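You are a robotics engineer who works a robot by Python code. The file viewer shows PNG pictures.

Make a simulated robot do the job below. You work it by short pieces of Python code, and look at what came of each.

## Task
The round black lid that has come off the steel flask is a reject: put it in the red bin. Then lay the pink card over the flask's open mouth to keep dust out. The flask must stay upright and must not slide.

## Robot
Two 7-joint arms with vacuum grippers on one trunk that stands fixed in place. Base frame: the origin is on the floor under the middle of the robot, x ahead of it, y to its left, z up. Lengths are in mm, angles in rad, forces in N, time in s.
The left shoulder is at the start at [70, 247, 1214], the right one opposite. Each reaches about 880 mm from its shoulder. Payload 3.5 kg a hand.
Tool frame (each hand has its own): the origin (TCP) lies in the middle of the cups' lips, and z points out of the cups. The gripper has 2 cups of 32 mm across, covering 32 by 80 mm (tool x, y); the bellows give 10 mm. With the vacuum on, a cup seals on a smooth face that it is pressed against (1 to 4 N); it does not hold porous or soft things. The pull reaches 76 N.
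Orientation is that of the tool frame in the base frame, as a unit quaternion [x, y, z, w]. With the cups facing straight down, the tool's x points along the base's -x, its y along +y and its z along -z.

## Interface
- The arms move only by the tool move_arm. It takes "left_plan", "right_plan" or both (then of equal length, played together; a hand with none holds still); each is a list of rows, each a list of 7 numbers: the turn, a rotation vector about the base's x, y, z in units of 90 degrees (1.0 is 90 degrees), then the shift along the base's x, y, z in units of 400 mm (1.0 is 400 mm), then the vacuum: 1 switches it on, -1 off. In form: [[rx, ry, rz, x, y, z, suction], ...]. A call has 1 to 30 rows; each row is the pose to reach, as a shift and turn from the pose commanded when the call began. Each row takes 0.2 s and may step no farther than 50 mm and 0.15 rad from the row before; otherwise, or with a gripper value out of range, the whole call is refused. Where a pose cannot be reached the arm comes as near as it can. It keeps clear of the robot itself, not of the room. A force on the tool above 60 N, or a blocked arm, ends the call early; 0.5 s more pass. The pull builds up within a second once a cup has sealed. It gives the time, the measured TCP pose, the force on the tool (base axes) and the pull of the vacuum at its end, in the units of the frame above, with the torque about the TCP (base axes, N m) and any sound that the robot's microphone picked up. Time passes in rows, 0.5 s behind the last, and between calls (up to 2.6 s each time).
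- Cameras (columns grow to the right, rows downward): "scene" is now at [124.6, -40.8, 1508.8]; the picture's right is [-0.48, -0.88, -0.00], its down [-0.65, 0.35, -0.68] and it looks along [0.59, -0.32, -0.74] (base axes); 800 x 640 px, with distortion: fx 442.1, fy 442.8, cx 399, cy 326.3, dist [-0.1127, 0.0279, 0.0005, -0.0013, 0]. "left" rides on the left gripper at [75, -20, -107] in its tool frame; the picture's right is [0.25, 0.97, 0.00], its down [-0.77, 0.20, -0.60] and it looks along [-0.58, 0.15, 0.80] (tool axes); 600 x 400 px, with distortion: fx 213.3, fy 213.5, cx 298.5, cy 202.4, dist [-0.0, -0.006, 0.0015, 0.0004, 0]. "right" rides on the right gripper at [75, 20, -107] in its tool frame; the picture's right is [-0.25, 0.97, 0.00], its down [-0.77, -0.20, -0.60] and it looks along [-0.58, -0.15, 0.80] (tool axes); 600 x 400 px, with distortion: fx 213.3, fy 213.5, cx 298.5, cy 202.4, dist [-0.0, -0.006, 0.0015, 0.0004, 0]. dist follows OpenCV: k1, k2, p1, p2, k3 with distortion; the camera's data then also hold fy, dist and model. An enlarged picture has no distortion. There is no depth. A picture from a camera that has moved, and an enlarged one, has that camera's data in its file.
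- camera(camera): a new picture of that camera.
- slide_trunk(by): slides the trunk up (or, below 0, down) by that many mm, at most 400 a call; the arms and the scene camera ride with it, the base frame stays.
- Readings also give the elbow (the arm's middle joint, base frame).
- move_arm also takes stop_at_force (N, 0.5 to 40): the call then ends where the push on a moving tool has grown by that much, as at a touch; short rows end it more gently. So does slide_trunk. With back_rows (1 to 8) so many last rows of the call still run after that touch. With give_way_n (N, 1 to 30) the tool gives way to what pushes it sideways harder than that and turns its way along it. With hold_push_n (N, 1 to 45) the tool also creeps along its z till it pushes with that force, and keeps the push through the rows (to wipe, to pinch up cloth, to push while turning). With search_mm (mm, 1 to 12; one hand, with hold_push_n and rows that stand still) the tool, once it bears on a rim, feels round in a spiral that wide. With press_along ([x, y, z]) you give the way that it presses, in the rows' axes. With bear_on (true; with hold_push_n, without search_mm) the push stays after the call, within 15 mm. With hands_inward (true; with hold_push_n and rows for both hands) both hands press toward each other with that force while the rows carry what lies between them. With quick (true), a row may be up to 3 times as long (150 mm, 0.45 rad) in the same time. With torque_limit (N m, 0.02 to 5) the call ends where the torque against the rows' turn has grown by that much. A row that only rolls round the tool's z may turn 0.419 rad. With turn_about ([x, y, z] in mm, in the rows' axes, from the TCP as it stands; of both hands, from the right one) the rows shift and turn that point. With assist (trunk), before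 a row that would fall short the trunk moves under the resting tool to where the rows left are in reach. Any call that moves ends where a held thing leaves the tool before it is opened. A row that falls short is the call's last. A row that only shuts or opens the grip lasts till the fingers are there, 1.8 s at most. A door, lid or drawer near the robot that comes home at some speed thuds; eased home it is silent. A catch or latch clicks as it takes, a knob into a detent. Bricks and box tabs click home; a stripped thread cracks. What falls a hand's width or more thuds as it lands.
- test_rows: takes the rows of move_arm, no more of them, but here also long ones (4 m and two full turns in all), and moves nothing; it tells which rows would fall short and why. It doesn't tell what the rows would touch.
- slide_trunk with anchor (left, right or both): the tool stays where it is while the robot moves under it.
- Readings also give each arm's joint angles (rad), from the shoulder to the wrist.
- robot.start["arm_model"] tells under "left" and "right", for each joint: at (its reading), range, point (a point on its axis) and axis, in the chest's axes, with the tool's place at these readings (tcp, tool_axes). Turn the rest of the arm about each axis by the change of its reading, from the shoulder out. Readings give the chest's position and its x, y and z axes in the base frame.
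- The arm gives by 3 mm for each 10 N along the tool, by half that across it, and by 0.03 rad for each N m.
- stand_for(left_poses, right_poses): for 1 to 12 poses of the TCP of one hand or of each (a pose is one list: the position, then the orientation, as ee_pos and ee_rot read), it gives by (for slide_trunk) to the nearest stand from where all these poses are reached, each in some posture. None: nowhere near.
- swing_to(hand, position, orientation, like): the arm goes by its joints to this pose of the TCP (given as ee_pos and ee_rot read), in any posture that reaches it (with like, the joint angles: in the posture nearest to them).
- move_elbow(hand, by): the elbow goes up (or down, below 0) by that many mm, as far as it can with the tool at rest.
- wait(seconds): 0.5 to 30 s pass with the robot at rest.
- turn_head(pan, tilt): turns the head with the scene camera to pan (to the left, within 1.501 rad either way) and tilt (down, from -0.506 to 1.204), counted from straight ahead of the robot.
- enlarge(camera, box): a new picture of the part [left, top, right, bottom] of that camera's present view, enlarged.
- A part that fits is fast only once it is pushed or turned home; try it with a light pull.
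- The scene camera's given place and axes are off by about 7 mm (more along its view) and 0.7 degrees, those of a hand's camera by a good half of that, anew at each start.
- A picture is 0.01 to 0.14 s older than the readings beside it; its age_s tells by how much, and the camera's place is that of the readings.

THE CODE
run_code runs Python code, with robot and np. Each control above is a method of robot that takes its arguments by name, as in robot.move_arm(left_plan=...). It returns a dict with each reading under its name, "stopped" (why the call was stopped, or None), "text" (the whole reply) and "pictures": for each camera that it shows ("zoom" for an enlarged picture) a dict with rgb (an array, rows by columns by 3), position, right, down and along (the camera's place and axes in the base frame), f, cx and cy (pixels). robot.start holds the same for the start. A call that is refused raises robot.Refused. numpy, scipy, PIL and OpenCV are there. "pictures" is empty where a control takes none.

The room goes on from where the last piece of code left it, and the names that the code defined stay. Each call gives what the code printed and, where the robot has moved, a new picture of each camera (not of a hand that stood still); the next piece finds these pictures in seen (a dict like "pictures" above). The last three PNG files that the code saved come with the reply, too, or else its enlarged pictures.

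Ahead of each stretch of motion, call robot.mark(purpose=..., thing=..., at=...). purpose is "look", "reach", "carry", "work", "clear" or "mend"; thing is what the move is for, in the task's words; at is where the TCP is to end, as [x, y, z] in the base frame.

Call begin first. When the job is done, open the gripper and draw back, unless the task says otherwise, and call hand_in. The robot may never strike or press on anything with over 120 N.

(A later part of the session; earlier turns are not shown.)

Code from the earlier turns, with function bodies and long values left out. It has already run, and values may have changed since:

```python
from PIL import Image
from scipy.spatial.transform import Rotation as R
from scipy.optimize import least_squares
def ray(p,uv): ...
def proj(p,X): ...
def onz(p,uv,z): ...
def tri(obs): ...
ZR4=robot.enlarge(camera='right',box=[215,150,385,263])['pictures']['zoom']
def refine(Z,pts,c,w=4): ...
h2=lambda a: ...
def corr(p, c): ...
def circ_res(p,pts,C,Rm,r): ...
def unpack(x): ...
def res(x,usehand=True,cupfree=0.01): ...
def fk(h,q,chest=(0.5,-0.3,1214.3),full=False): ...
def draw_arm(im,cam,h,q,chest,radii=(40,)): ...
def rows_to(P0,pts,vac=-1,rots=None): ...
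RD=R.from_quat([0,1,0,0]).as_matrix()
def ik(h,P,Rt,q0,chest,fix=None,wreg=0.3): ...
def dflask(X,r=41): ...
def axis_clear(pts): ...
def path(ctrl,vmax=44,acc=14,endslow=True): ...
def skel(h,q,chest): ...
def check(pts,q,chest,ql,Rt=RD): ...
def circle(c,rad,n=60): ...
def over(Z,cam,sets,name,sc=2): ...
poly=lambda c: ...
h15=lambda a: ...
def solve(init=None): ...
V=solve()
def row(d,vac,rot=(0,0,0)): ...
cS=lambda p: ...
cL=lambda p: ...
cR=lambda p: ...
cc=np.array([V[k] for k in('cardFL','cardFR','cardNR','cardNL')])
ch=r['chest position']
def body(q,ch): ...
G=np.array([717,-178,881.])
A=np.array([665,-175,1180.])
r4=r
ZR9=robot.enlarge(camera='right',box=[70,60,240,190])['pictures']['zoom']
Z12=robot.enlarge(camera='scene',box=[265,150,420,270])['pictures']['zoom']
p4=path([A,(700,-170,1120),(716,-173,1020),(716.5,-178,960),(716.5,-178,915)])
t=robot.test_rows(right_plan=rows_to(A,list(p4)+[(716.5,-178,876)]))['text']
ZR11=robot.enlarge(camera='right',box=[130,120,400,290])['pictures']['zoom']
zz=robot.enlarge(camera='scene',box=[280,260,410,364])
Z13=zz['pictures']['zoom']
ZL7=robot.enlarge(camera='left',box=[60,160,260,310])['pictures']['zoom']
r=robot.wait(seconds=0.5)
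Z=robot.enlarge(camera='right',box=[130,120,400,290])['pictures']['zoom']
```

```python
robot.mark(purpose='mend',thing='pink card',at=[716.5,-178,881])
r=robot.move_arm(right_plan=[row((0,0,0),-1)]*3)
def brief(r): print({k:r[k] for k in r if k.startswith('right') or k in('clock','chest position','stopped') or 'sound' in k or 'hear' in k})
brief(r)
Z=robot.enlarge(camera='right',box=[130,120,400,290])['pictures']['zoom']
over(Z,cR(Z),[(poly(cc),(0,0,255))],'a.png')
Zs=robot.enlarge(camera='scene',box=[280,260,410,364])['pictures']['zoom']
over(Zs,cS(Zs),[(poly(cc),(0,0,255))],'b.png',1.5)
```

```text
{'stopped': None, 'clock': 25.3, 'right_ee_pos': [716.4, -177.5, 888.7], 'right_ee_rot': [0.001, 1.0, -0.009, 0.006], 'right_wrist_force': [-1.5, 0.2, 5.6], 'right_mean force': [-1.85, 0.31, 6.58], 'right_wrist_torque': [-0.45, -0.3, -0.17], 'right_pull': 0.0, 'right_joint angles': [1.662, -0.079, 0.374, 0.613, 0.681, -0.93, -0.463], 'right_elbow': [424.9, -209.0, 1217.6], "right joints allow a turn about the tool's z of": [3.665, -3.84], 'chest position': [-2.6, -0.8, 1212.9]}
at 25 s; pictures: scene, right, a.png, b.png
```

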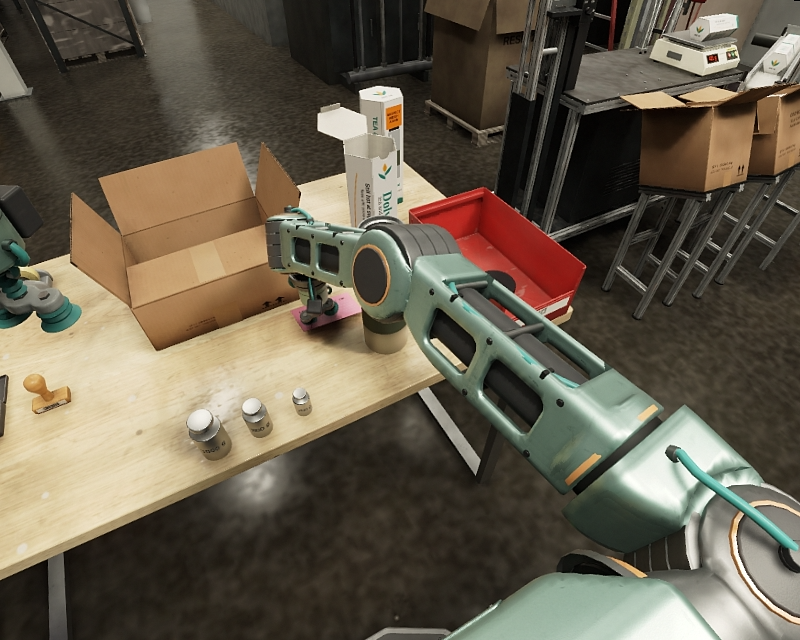

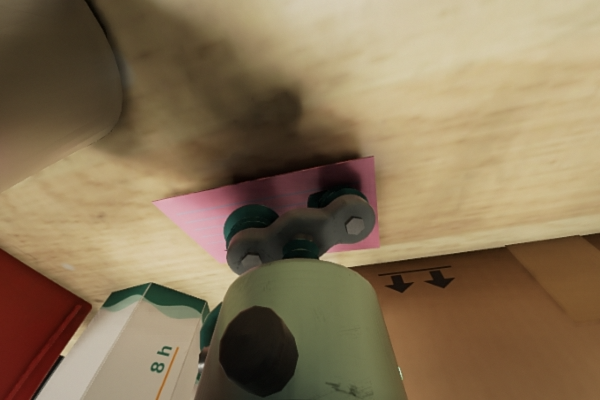

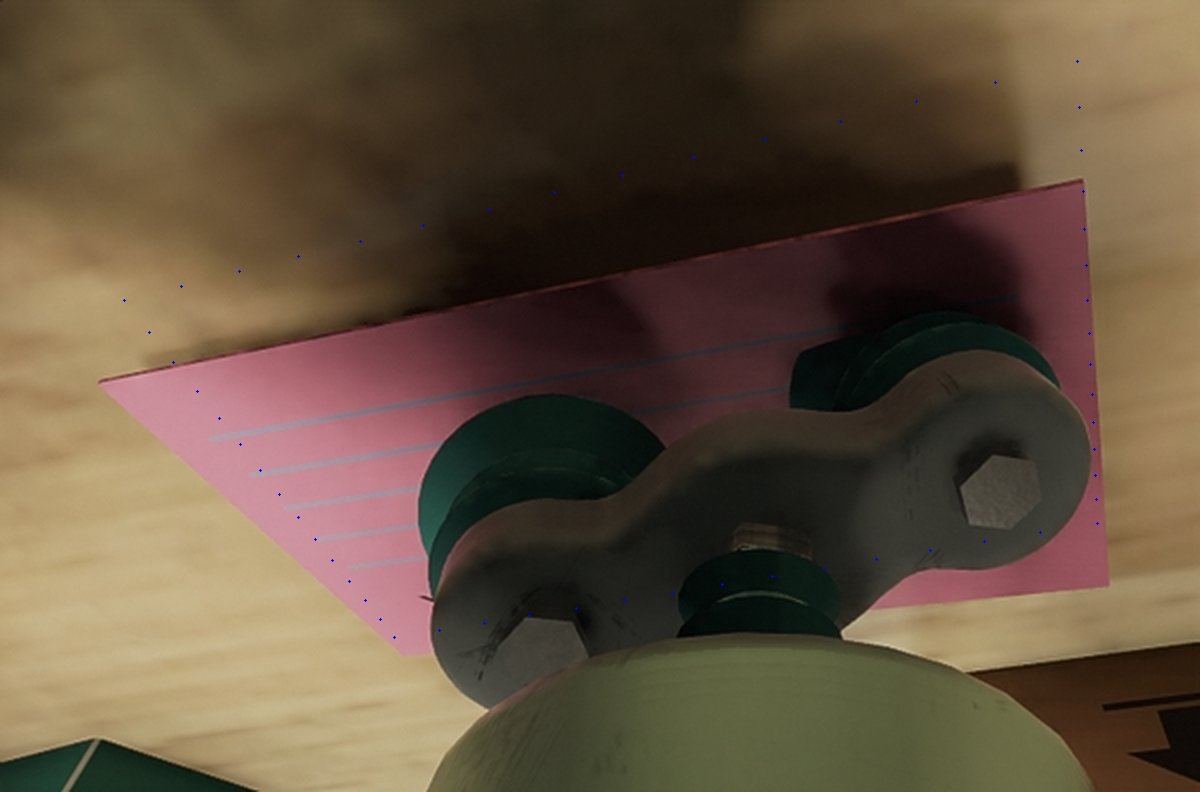

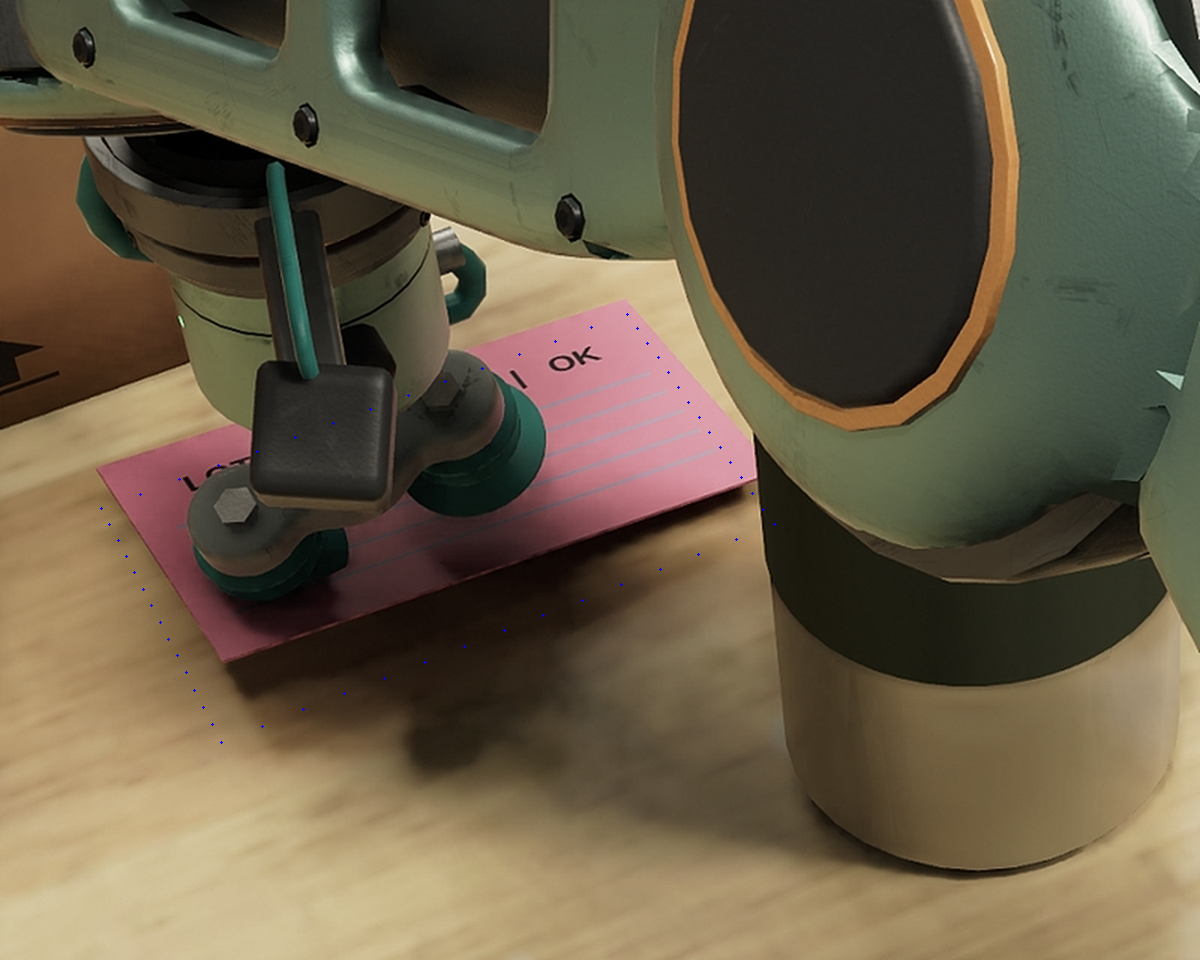

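```python
r7=r;ZR12,Z14=Z,Zs
CM=np.array([(38.1,63.5,0),(38.1,-63.5,0),(-38.1,-63.5,0),(-38.1,63.5,0)]) # FL FR NR NL
def cardpose(obs,x0):
    def f(x):
        X=x[:3]+CM@R.from_rotvec(x[3:]).as_matrix().T
        return np.concatenate([(proj(c,X[i])[0]-uv)/c['f']*np.linalg.norm(X[i]-c['position']) for c,i,uv in obs])
    so=least_squares(f,x0,x_scale='jac');x=so.x
    print('centre',x[:3].round(1),'rot deg',np.degrees(x[3:]).round(1),'res',so.fun.round(1))
    print((x[:3]+CM@R.from_rotvec(x[3:]).as_matrix().T).round(1));return x
x=cardpose([(cR(ZR12),0,h2((1109,585))),(cR(ZR12),1,h2((403,655))),(cR(ZR12),2,h2((100,383))),(cR(ZR12),3,h2((1083,183))),(cS(Z14),0,h15((97,468))),(cS(Z14),1,h15((625,300))),(cS(Z14),3,h15((225,659)))],np.r_[729,-197,885,0,0,0])
print('bolts',tri([(cR(ZR12),h2((1000,492))),(cS(Z14),h15((234,505)))]),tri([(cR(ZR12),h2((541,650))),(cS(Z14),h15((441,390)))]))
x=cardpose([(cR(ZR11),0,h2((1086,534))),(cR(ZR11),1,h2((396,639))),(cR(ZR11),2,h2((91,365))),(cR(ZR11),3,h2((1065,136))),(cS(Z13),0,h15((109,496))),(cS(Z13),1,h15((636,305))),(cS(Z13),3,h15((229,690)))],np.r_[729,-197,885,0,0,0])
print('bolts',tri([(cR(ZR11),h2((986,442))),(cS(Z13),h15((237,525)))]),tri([(cR(ZR11),h2((560,590))),(cS(Z13),h15((439,411)))]))
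print('bolts at rest',tri([(cR({**ZR4,**{k:ZR9[k] for k in('position','right','down','along')}}),h2((957,518))),(cS(Z12),h15((150,336)))])[0]-r4['right_ee_pos'],tri([(cR({**ZR4,**{k:ZR9[k] for k in('position','right','down','along')}}),h2((278,640))),(cS(Z12),h15((405,267)))])[0]-r4['right_ee_pos'])
def bright(Z,name,g=.5,sc=2):
    im=(255*(Z['rgb']/255.)**g).astype(np.uint8);Image.fromarray(im).resize((int(im.shape[1]*sc),int(im.shape[0]*sc)),Image.LANCZOS).save(name)
bright(robot.enlarge(camera='right',box=[290,165,390,232])['pictures']['zoom'],'a.png')
bright(robot.enlarge(camera='scene',box=[290,290,350,338])['pictures']['zoom'],'b.png',.6,1.3)
```

```text
centre [ 734.  -199.7  889.1] rot deg [4.7 7.2 1.8] res [-0.5 -0.2  0.1 -0.2 -0.4 -0.2 -0.8 -0.3 -0.6 -0.4 -0.5 -0.2 -0.7 -0.2]
[[ 770.1 -135.   889.7]
 [ 773.5 -261.6  879.1]
 [ 697.9 -264.4  888.5]
 [ 694.6 -137.8  899.1]]
bolts (array([ 713.7, -151.4,  920.9]), [0.4, 0.4]) (array([ 716.3, -199. ,  929.1]), [0.6, 0.6])
centre [ 730.8 -199.7  887.1] rot deg [0.6 7.7 0.6] res [-0.1 -0.9  0.1 -0.3  0.1 -0.2 -0.2 -0.7 -0.  -0.7 -0.  -0.7 -0.5 -0.8]
[[ 767.9 -135.8  882.8]
 [ 769.2 -262.8  881.3]
 [ 693.7 -263.7  891.4]
 [ 692.4 -136.7  892.9]]
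bolts (array([ 716.3, -151.1,  912.5]), [0.5, 0.5]) (array([ 712.1, -196.5,  927.6]), [0.5, 0.5])
bolts at rest [-0.4 24.5 26.9] [  1.9 -24.6  25. ]
at 25 s; pictures: a.png, b.png
```

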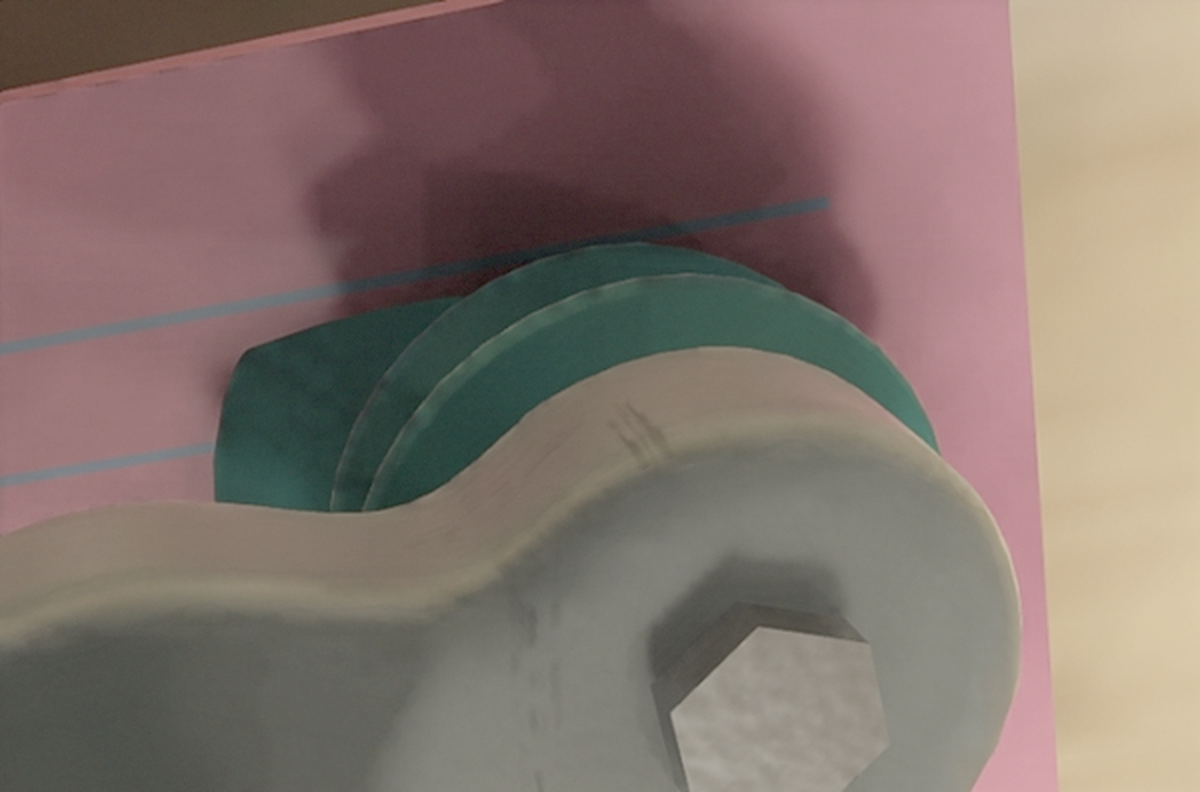

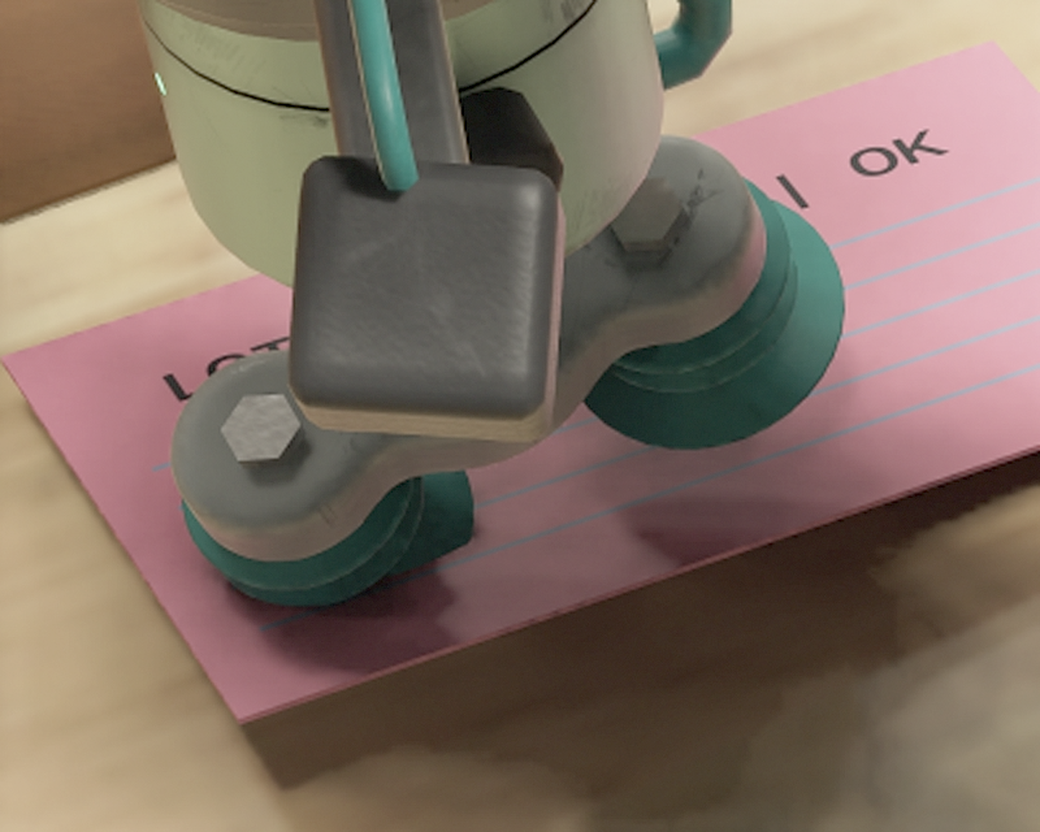

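```python
P7=np.array(r['right_ee_pos'])
d=np.array([(-1,1,6),(-3,4,16),(-6,8,28),(-10,14,40),(-15,21,50),(-20,28,58),(-24,34,63),(-26,37,65)],float)
robot.mark(purpose='mend',thing='pink card',at=(P7+d[-1]).tolist())
r=robot.move_arm(right_plan=[row(a,-1) for a in d])
brief(r)
Z=robot.enlarge(camera='right',box=[130,100,400,290])['pictures']['zoom']
over(Z,cR(Z),[(poly(cc),(0,0,255))],'a.png')
Zs=robot.enlarge(camera='scene',box=[255,260,385,364])['pictures']['zoom']
over(Zs,cS(Zs),[(poly(cc),(0,0,255))],'b.png',1.5)
```

```text
{'stopped': None, 'clock': 27.2, 'right_ee_pos': [690.2, -141.5, 951.9], 'right_ee_rot': [0.0, 1.0, -0.001, 0.0], 'right_wrist_force': [0.1, -0.1, 0.8], 'right_wrist_torque': [-0.02, -0.03, 0.02], 'right_pull': 0.0, 'right_joint angles': [1.864, -0.051, 0.51, 0.887, 0.771, -0.857, -0.426], 'right_elbow': [417.2, -212.5, 1288.7], "right joints allow a turn about the tool's z of": [4.014, -4.363], 'chest position': [0.6, 0.5, 1213.9]}
at 27 s; pictures: scene, right, a.png, b.png
```

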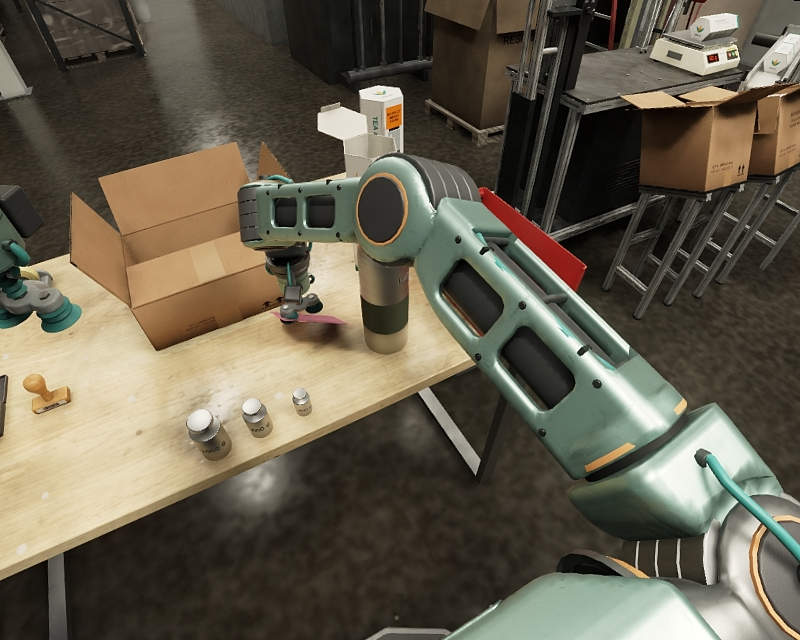

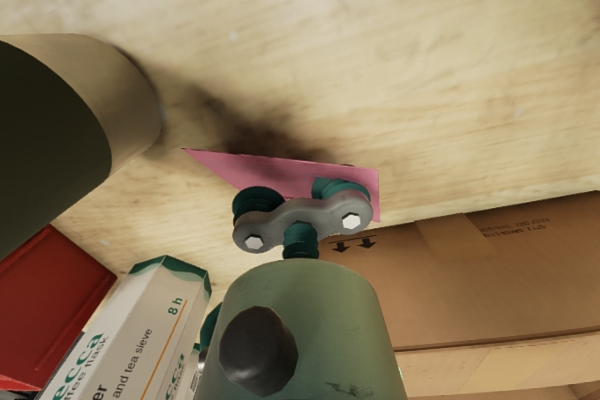

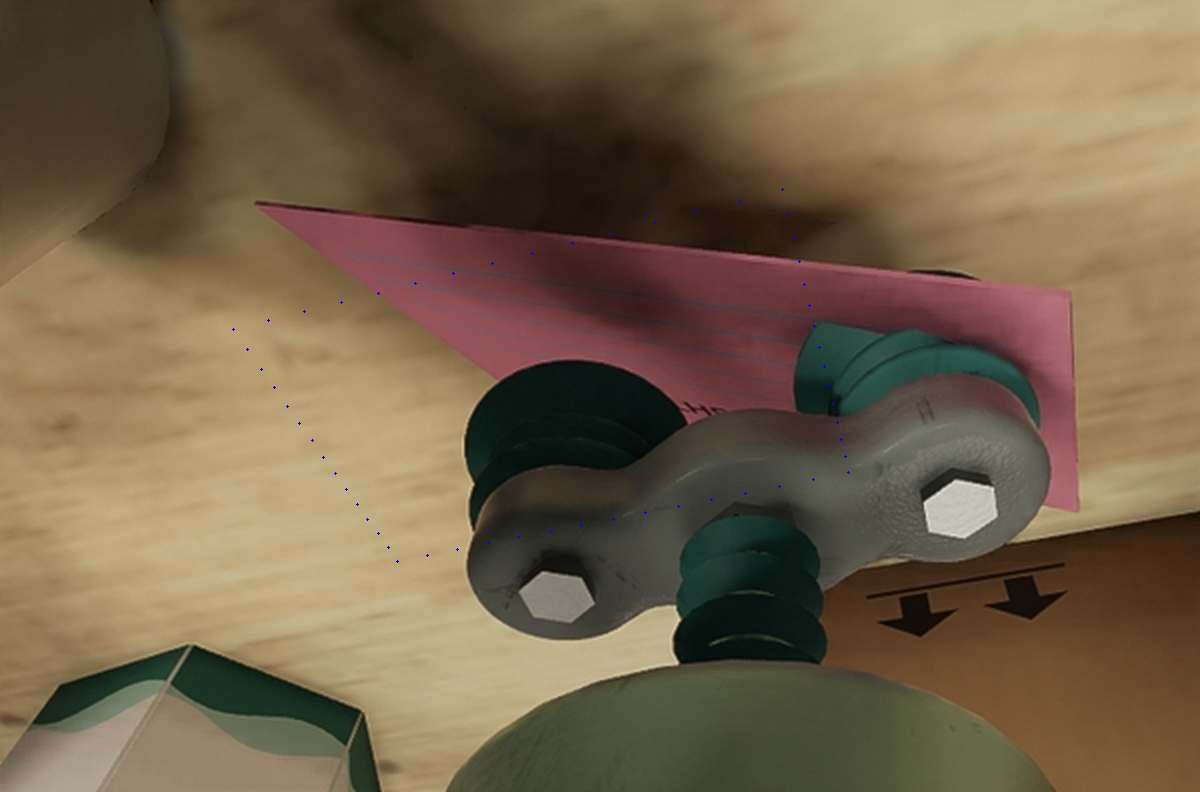

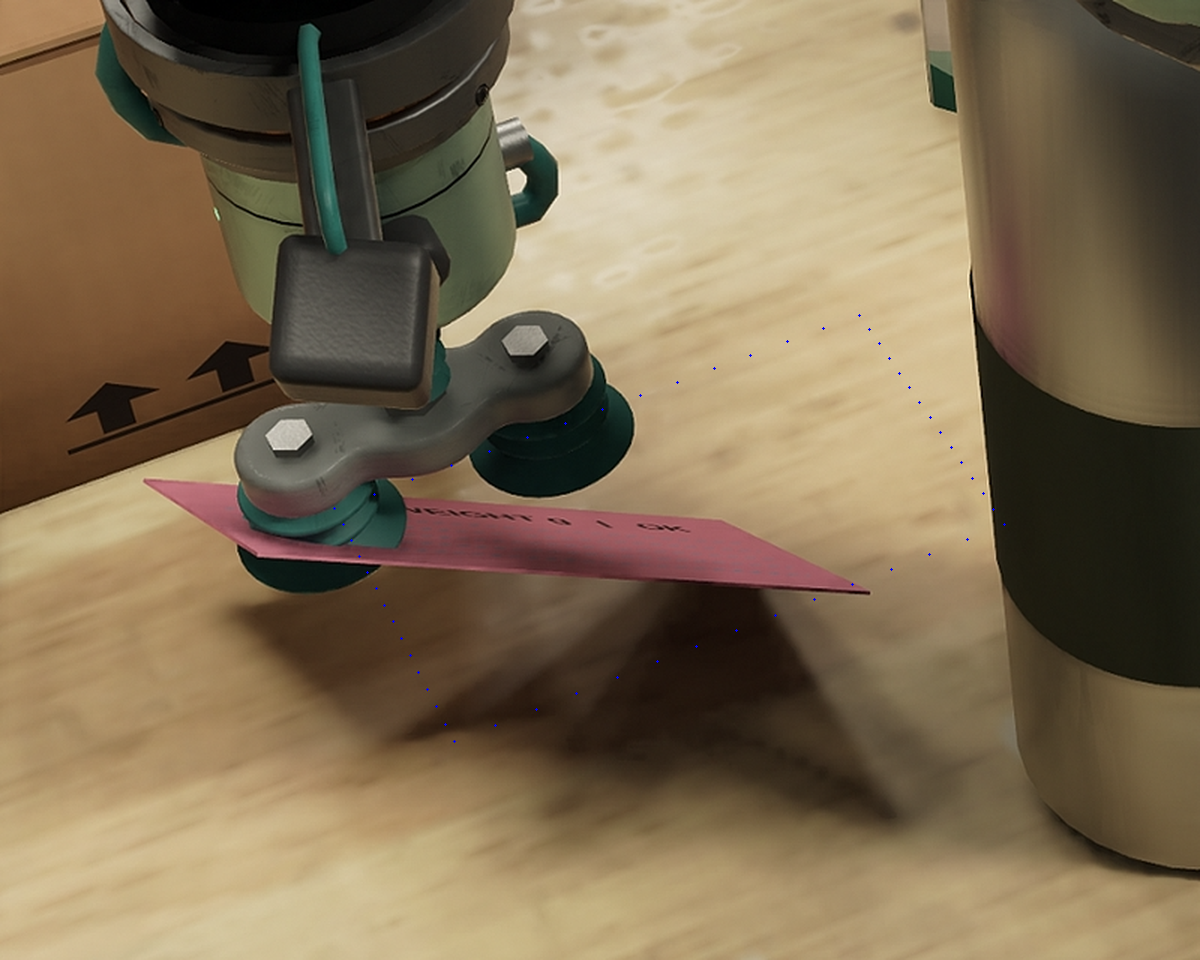

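```python
r8=r
x=cardpose([(cR(Z),0,h2((1079,512))),(cR(Z),2,h2((255,204))),(cR(Z),3,h2((1070,295))),(cS(Zs),0,h15((144,479))),(cS(Zs),1,h15((722,520))),(cS(Zs),2,h15((870,591))),(cS(Zs),3,h15((259,553)))],np.r_[700,-160,925,.4,.5,0])
n=R.from_rotvec(x[3:]).as_matrix()[:,2];print(n,np.degrees(np.arccos(n[2])))
cup=np.array(r['right_ee_pos'])+[0,24,0]
print('cup in card frame',(cup-x[:3])@R.from_rotvec(x[3:]).as_matrix())
```

```text
centre [ 697.3 -154.1  925.3] rot deg [27.5 29.   0. ] res [-1.3 -0.5 -0.8 -0.3 -1.3 -0.6 -0.8 -0.4 -1.1 -0.1 -0.9 -0.1 -1.  -0.3]
[[ 738.1  -93.2  935.6]
 [ 723.4 -206.2  879.5]
 [ 656.5 -215.1  914.9]
 [ 671.3 -102.1  971.1]]
[ 0.466 -0.442  0.767] 39.93694441683988
cup in card frame [-14.374  43.525   0.933]
at 27 s; pictures: none, as the robot has not moved
```

```python
P8=np.array(r['right_ee_pos'])
d=np.array([(0,1,5),(-1,3,12),(-2,6,19),(-3,9,24),(-4,10,26)],float)
robot.mark(purpose='mend',thing='pink card',at=(P8+d[-1]).tolist())
r=robot.move_arm(right_plan=[row(a,-1) for a in d])
brief(r)
Z=robot.enlarge(camera='right',box=[130,100,400,290])['pictures']['zoom']
over(Z,cR(Z),[],'a.png')
Zs=robot.enlarge(camera='scene',box=[245,260,375,364])['pictures']['zoom']
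over(Zs,cS(Zs),[],'b.png',1.5)
```

```text
{'stopped': None, 'clock': 28.5, 'right_ee_pos': [685.9, -130.6, 977.6], 'right_ee_rot': [0.0, 1.0, 0.0, 0.0], 'right_wrist_force': [-0.4, 0.3, -0.5], 'right_wrist_torque': [0.01, -0.01, -0.01], 'right_pull': 0.1, 'right_joint angles': [1.918, -0.061, 0.525, 0.922, 0.792, -0.876, -0.412], 'right_elbow': [414.3, -209.1, 1309.6], "right joints allow a turn about the tool's z of": [4.014, -4.363], 'chest position': [0.5, 0.5, 1213.9]}
at 29 s; pictures: scene, right, a.png, b.png
```

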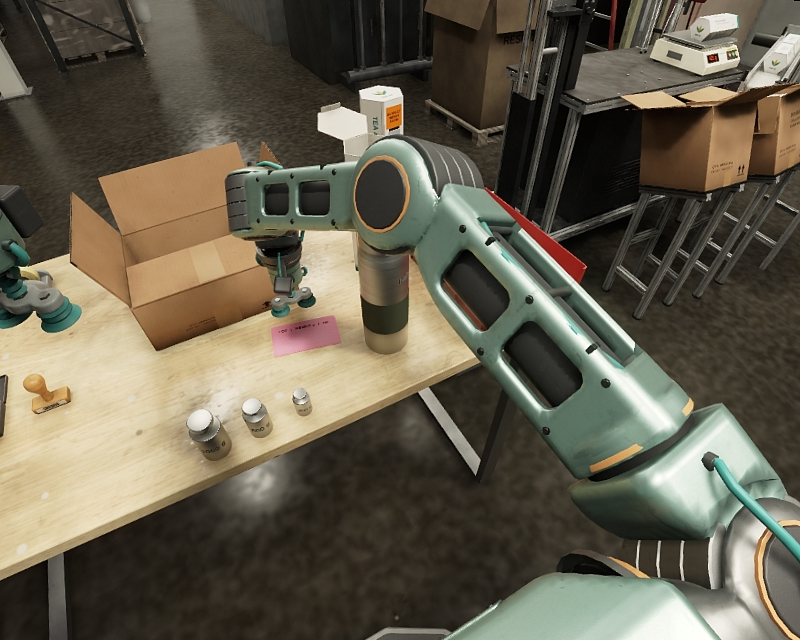

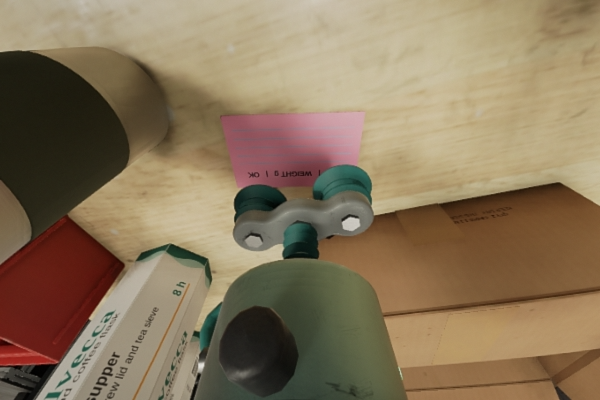

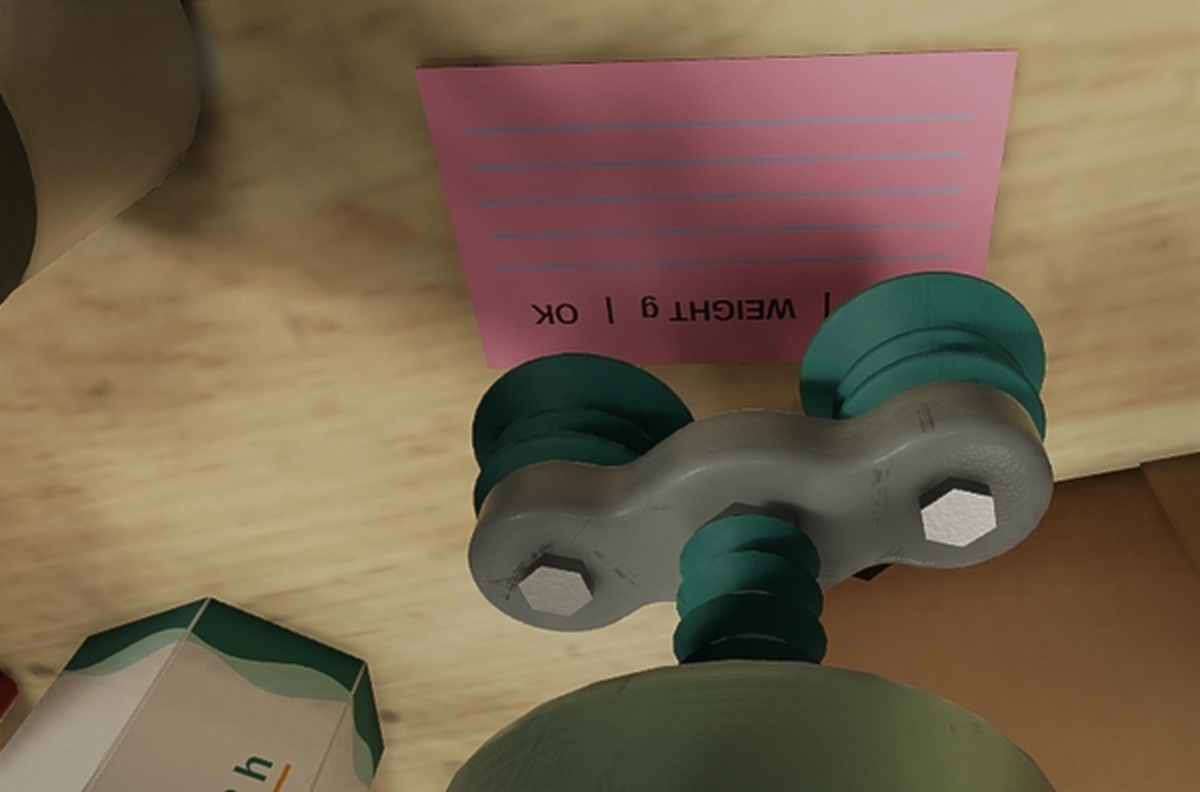

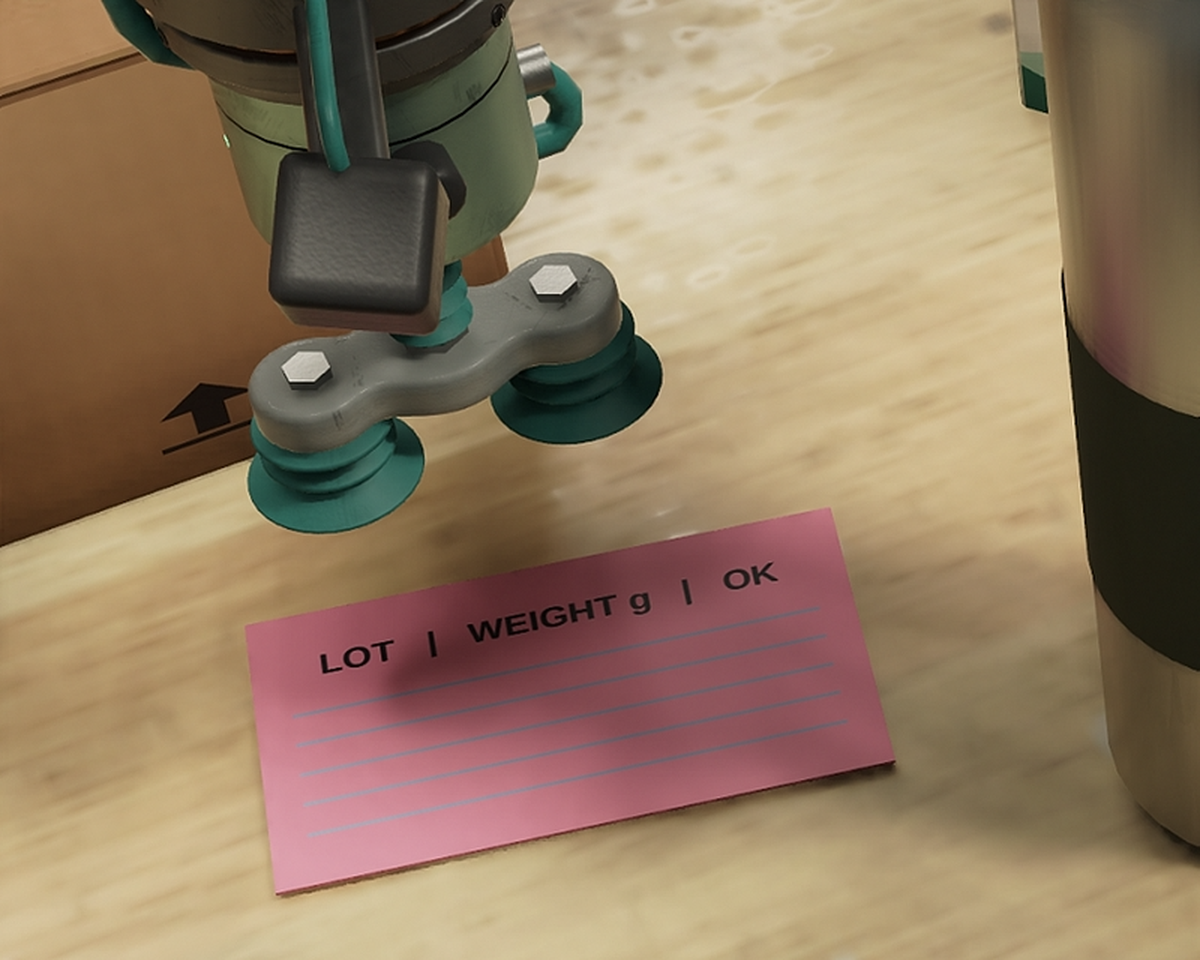

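```python
r9=r
xc=cardpose([(cR(Z),1,h2((487,368))),(cR(Z),2,h2((416,70))),(cR(Z),3,h2((1018,51))),(cS(Zs),0,h15((245,626))),(cS(Zs),1,h15((830,508))),(cS(Zs),2,h15((894,760))),(cS(Zs),3,h15((276,892)))],np.r_[690,-140,880,0,0,0])
P9=np.array(r['right_ee_pos']);yaw=xc[5]
T=np.array([xc[0],xc[1],893])
p5=path([P9,(T[0],T[1],940),T],acc=12)
w=np.clip((P9[2]-p5[:,2])/(P9[2]-T[2]),0,1);rots=[[0,0,yaw*a] for a in w]
Rt=R.from_rotvec([0,0,yaw]).as_matrix()@RD
q,e=ik('right',T-[0,0,15],Rt,np.array(r['right_joint angles']),ch);cl=body(q,ch);print(q,e,cl,p5)
if min(cl)>25:
    robot.mark(purpose='reach',thing='pink card',at=[xc[0],xc[1],880])
    r=robot.move_arm(right_plan=rows_to(P9,p5,-1,rots));brief(r)
    if r['stopped'] is None:
        r=robot.move_arm(right_plan=[row((0,0,-z),-1) for z in (4,8,10,12,13.5,15,16)],stop_at_force=6);brief(r)
        Z=robot.enlarge(camera='right',box=[130,100,470,310])['pictures']['zoom']
        bright(Z,'a.png',.7)
```

```text
centre [ 701.  -140.2  880.5] rot deg [  0.    0.4 -13.1] res [-0.  -0.1 -0.6 -0.1 -1.2  0.1 -0.3 -0.1 -0.4  0.2 -0.5  0.2 -0.7 -0. ]
[[ 752.5  -87.   880.2]
 [ 723.7 -210.7  880.2]
 [ 649.5 -193.4  880.7]
 [ 678.3  -69.7  880.7]]
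[ 1.658 -0.101  0.475  0.66   0.755 -0.858 -0.244] 0.0004920927588159529 (59, 73) [[ 688.05  -131.967  971.986]
 [ 692.563 -134.835  958.005]
 [ 697.674 -138.084  935.026]
 [ 700.327 -139.771  912.355]
 [ 700.947 -140.164  898.284]
 [ 700.995 -140.195  893.   ]]
{'stopped': None, 'clock': 30.2, 'right_ee_pos': [700.9, -140.3, 893.1], 'right_ee_rot': [0.116, 0.993, 0.0, -0.002], 'right_wrist_force': [-0.1, -0.4, -0.8], 'right_wrist_torque': [-0.01, 0.0, 0.01], 'right_pull': 0.0, 'right_joint angles': [1.691, -0.096, 0.482, 0.682, 0.77, -0.871, -0.246], 'right_elbow': [424.4, -195.5, 1228.4], "right joints allow a turn about the tool's z of": [3.665, -4.363], 'chest position': [0.5, 0.4, 1213.9]}
{'stopped': None, 'clock': 31.9, 'right_ee_pos': [702.8, -140.2, 877.9], 'right_ee_rot': [0.116, 0.993, 0.0, -0.001], 'right_wrist_force': [0.5, -0.7, 2.3], 'right_wrist_torque': [0.02, -0.03, -0.04], 'right_pull': 0.1, 'right_joint angles': [1.655, -0.105, 0.466, 0.649, 0.749, -0.873, -0.239], 'right_elbow': [424.1, -196.9, 1213.6], "right joints allow a turn about the tool's z of": [3.491, -4.363], 'chest position': [0.3, 0.5, 1213.9]}
at 32 s; pictures: scene, right, a.png
```

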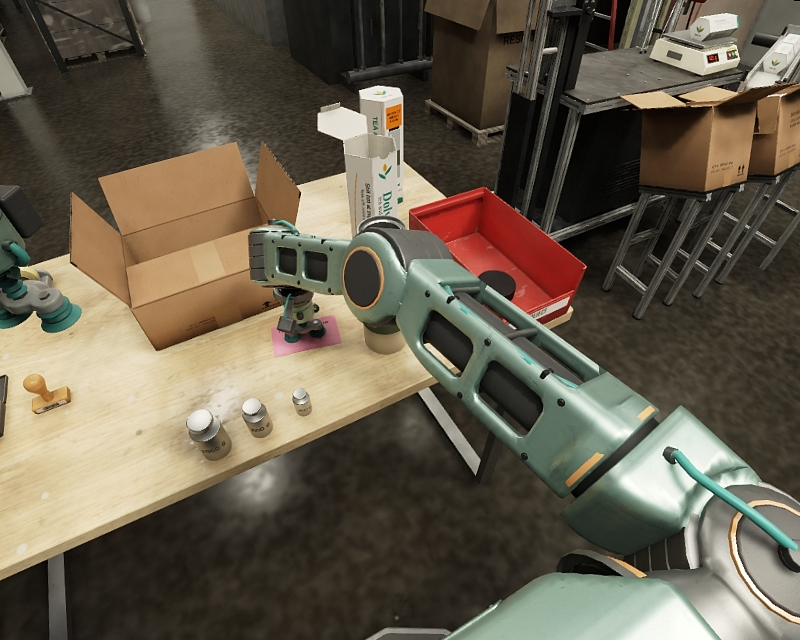

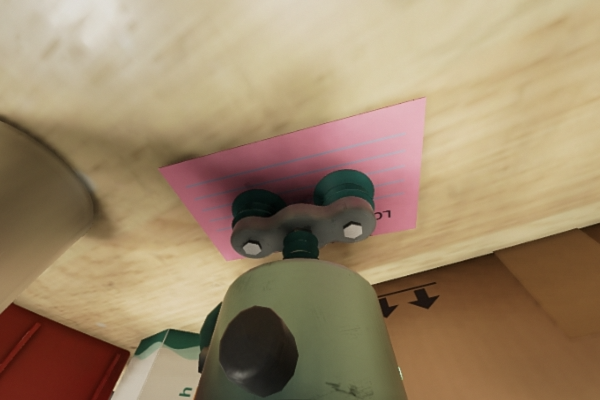

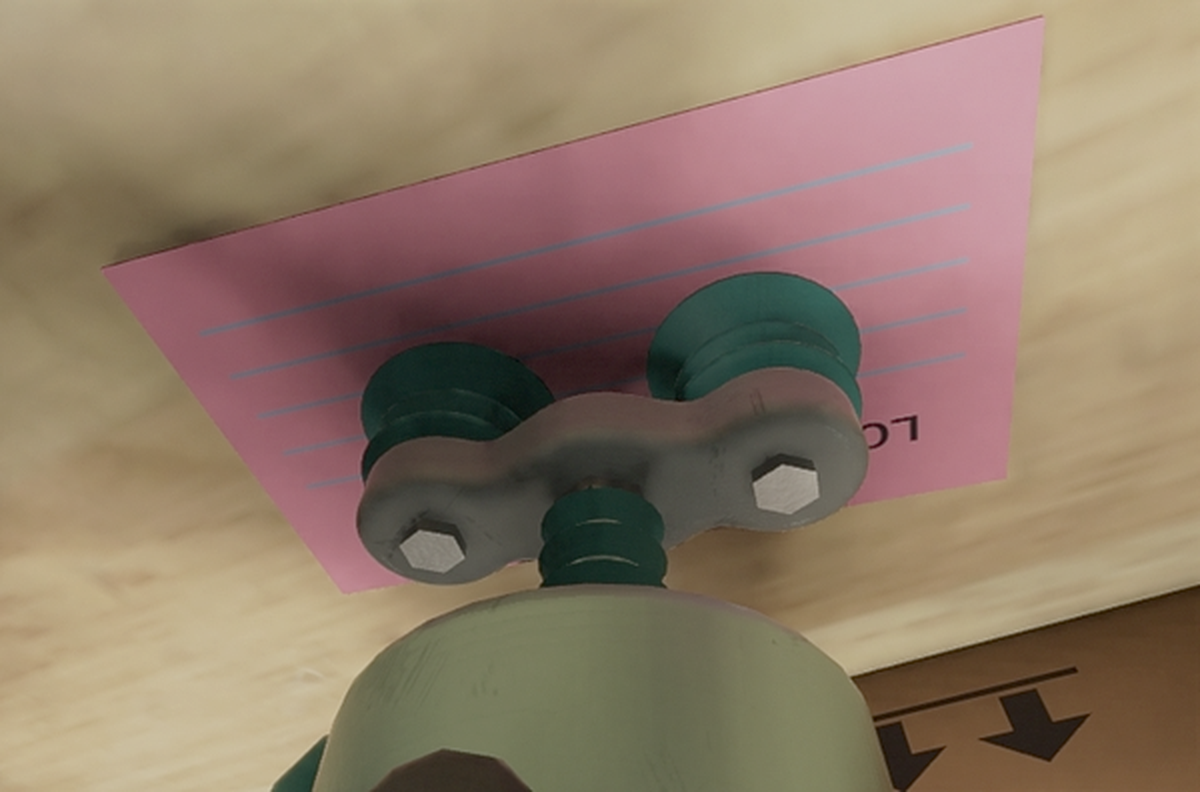

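```python
r10=r
r=robot.move_arm(right_plan=[row((0,0,0),1)]*3);brief(r)
Z=robot.enlarge(camera='right',box=[130,100,470,310])['pictures']['zoom']
bright(Z,'a.png',.7)
Zs=robot.enlarge(camera='scene',box=[245,280,375,384])['pictures']['zoom']
over(Zs,cS(Zs),[],'b.png',1.5)
```

```text
{'stopped': None, 'clock': 33.1, 'right_ee_pos': [702.0, -142.4, 877.1], 'right_ee_rot': [0.116, 0.993, 0.001, -0.001], 'right_wrist_force': [0.1, 0.2, 2.4], 'right_mean force': [0.3, -0.75, 2.37], 'right_wrist_torque': [0.04, -0.02, -0.02], 'right_pull': 10.7, 'right_joint angles': [1.656, -0.103, 0.466, 0.651, 0.749, -0.873, -0.239], 'right_elbow': [425.0, -196.1, 1216.8], "right joints allow a turn about the tool's z of": [3.491, -4.363], 'chest position': [0.3, 0.4, 1213.9]}
at 33 s; pictures: scene, right, a.png, b.png
```

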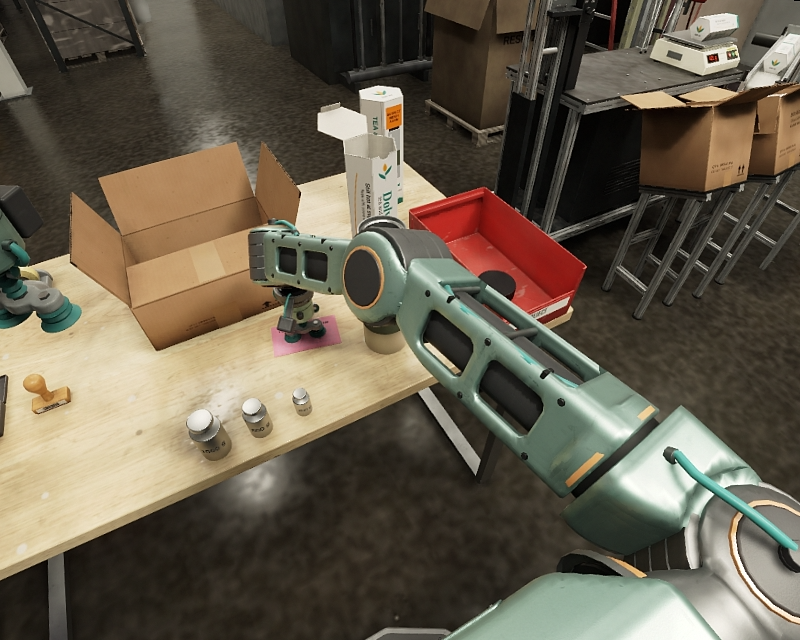

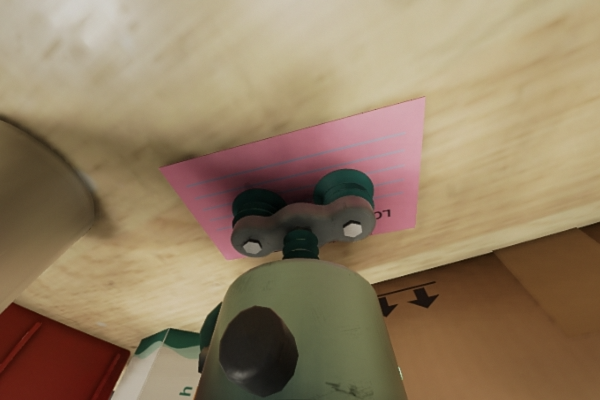

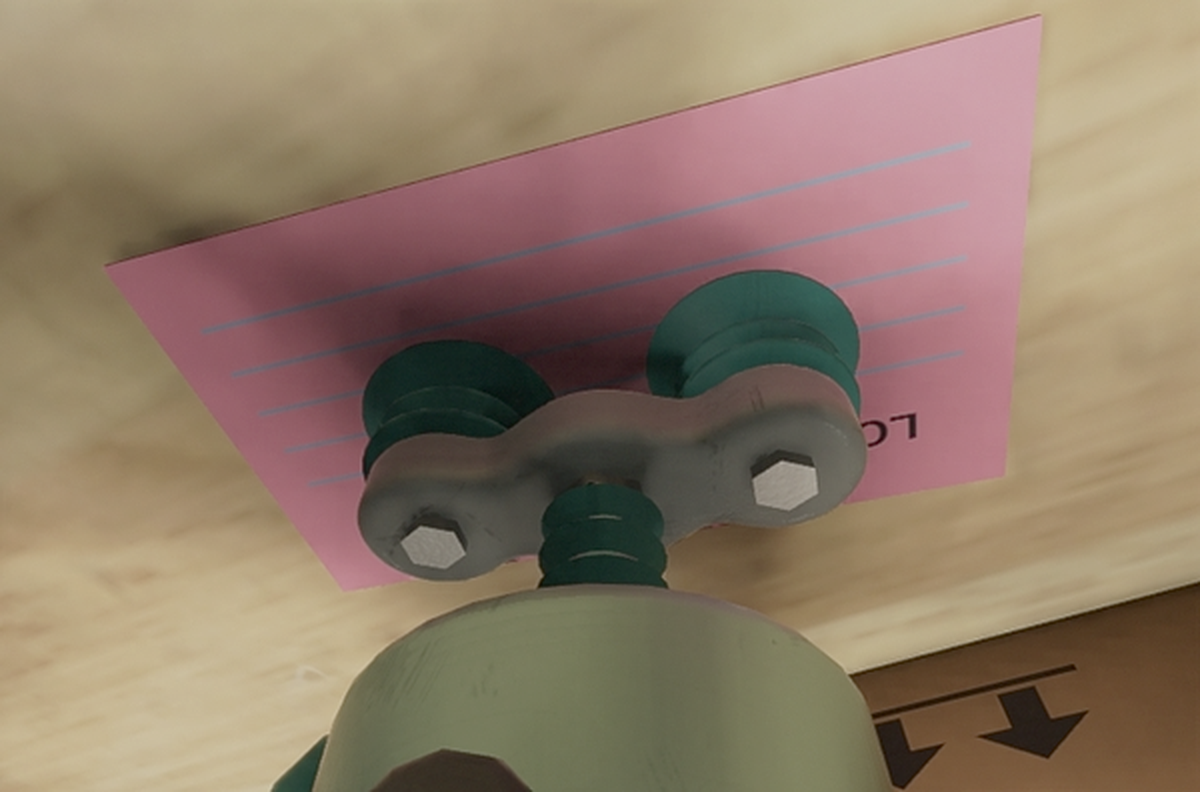

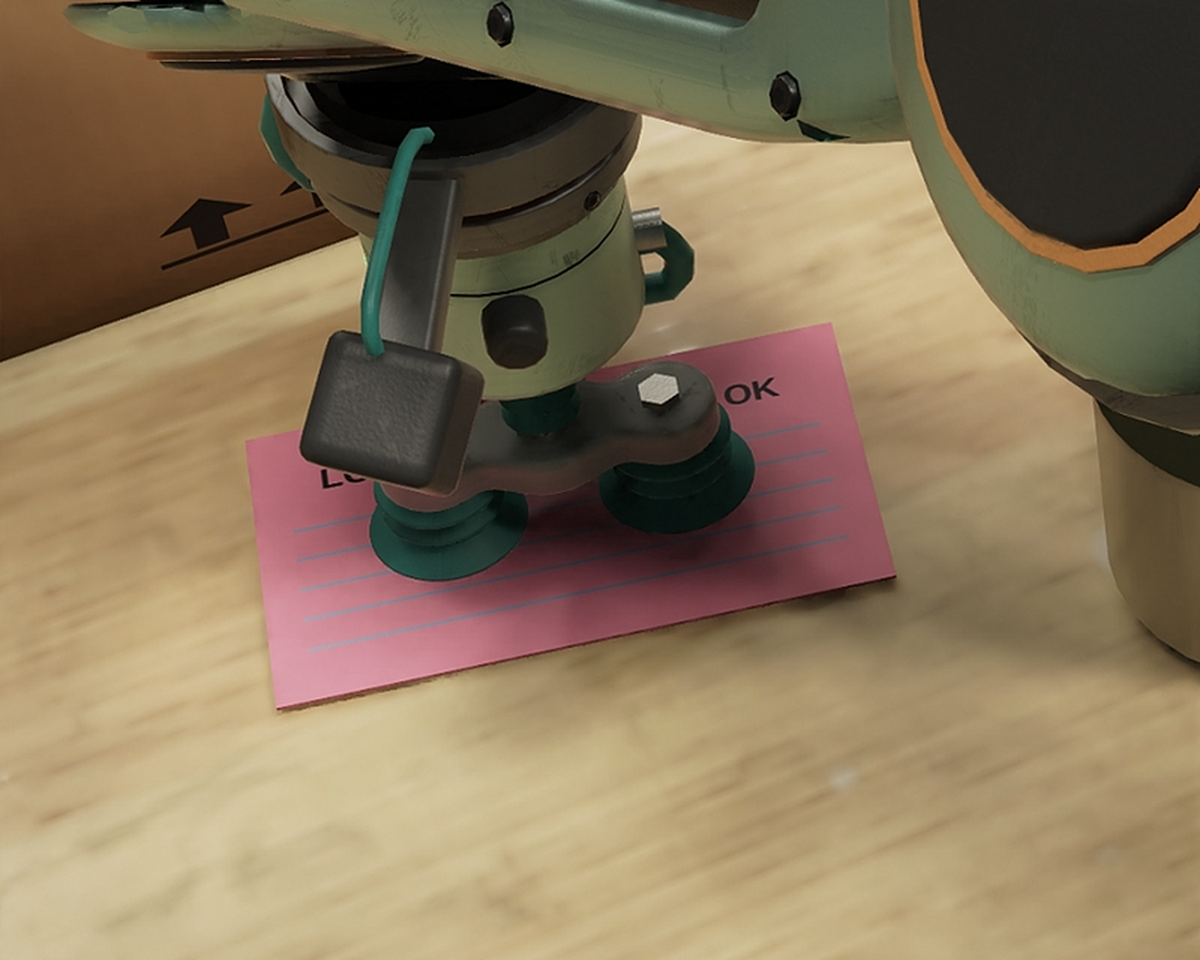

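```python
P11=np.array([xc[0]+.5,xc[1]-.3,877.3])
H=np.array([V['fl'][0],V['fl'][1],1142])
p6=np.vstack([[P11+[0,0,4]],path([P11+[0,0,4],P11+[0,0,120],(701,-140,1110),(692,-153,1185),(640,-238,1195),(H[0],H[1],1175),H],vmax=38,acc=10)])
Rz=R.from_rotvec([0,0,yaw]).as_matrix()
grid=np.array([(a,b,0) for a in np.linspace(-38,38,9) for b in np.linspace(-64,64,13)])@Rz.T
q=np.array(r['right_joint angles']);m=[]
for P in p6:
    q,e=ik('right',P,Rt,q,ch);m.append((*P.round(),round(dflask(P+grid).min()),*body(q,ch)))
print(np.array(m))
t=robot.test_rows(right_plan=rows_to(P11,p6,1))['text'];print(t)
m=np.array(m)
if 'every row is in reach' in t and m[:-3,3].min()>25:
    robot.mark(purpose='carry',thing='pink card',at=[H[0],H[1],1130.5])
    r=robot.move_arm(right_plan=rows_to(P11,p6,1));brief(r)
    Z=robot.enlarge(camera='right',box=[130,80,470,290])['pictures']['zoom']
    over(Z,cR(Z),[(circle(V['fl'][:3],V['fl'][3]),(255,255,0))],'a.png')
    Zs=robot.enlarge(camera='scene',box=[318,175,448,279])['pictures']['zoom']
    over(Zs,cS(Zs),[(circle(V['fl'][:3],V['fl'][3]),(255,255,0))],'b.png',1.5)
    Zl=robot.enlarge(camera='left',box=[85,235,185,302])['pictures']['zoom']
    over(Zl,cL(Zl),[(circle(V['fl'][:3],V['fl'][3]),(255,255,0))],'c.png')
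```

```text
[[ 701. -140.  881.   45.   60.   73.]
 [ 701. -140.  888.   45.   63.   73.]
 [ 701. -140.  904.   45.   70.   73.]
 [ 701. -140.  930.   45.   72.   73.]
 [ 701. -140.  966.   45.   72.   73.]
 [ 701. -141. 1002.   45.   77.   73.]
 [ 701. -141. 1039.   44.   96.   72.]
 [ 700. -142. 1076.   43.  123.   71.]
 [ 699. -143. 1112.   41.  153.   69.]
 [ 695. -149. 1148.   39.  183.   68.]
 [ 683. -168. 1176.   49.  205.   65.]
 [ 665. -197. 1188.   59.  213.   56.]
 [ 646. -228. 1189.   60.  214.   53.]
 [ 628. -256. 1181.   51.  206.   44.]
 [ 619. -270. 1163.   33.  188.   26.]
 [ 617. -273. 1148.   18.  173.   11.]
 [ 617. -273. 1142.   13.  167.    6.]]
every row is in reach
{'stopped': None, 'clock': 37.0, 'right_ee_pos': [617.3, -274.2, 1142.9], 'right_ee_rot': [0.116, 0.993, 0.0, -0.001], 'right_wrist_force': [-0.2, 0.1, -1.0], 'right_wrist_torque': [0.0, -0.01, 0.0], 'right_pull': 11.0, 'right_joint angles': [2.356, 0.265, 0.517, 1.318, 0.99, -0.918, -0.426], 'right_elbow': [337.1, -327.2, 1440.5], "right joints allow a turn about the tool's z of": [3.665, -4.014], 'chest position': [0.4, 0.3, 1214.2]}
at 37 s; pictures: scene, right, a.png, b.png, c.png
```

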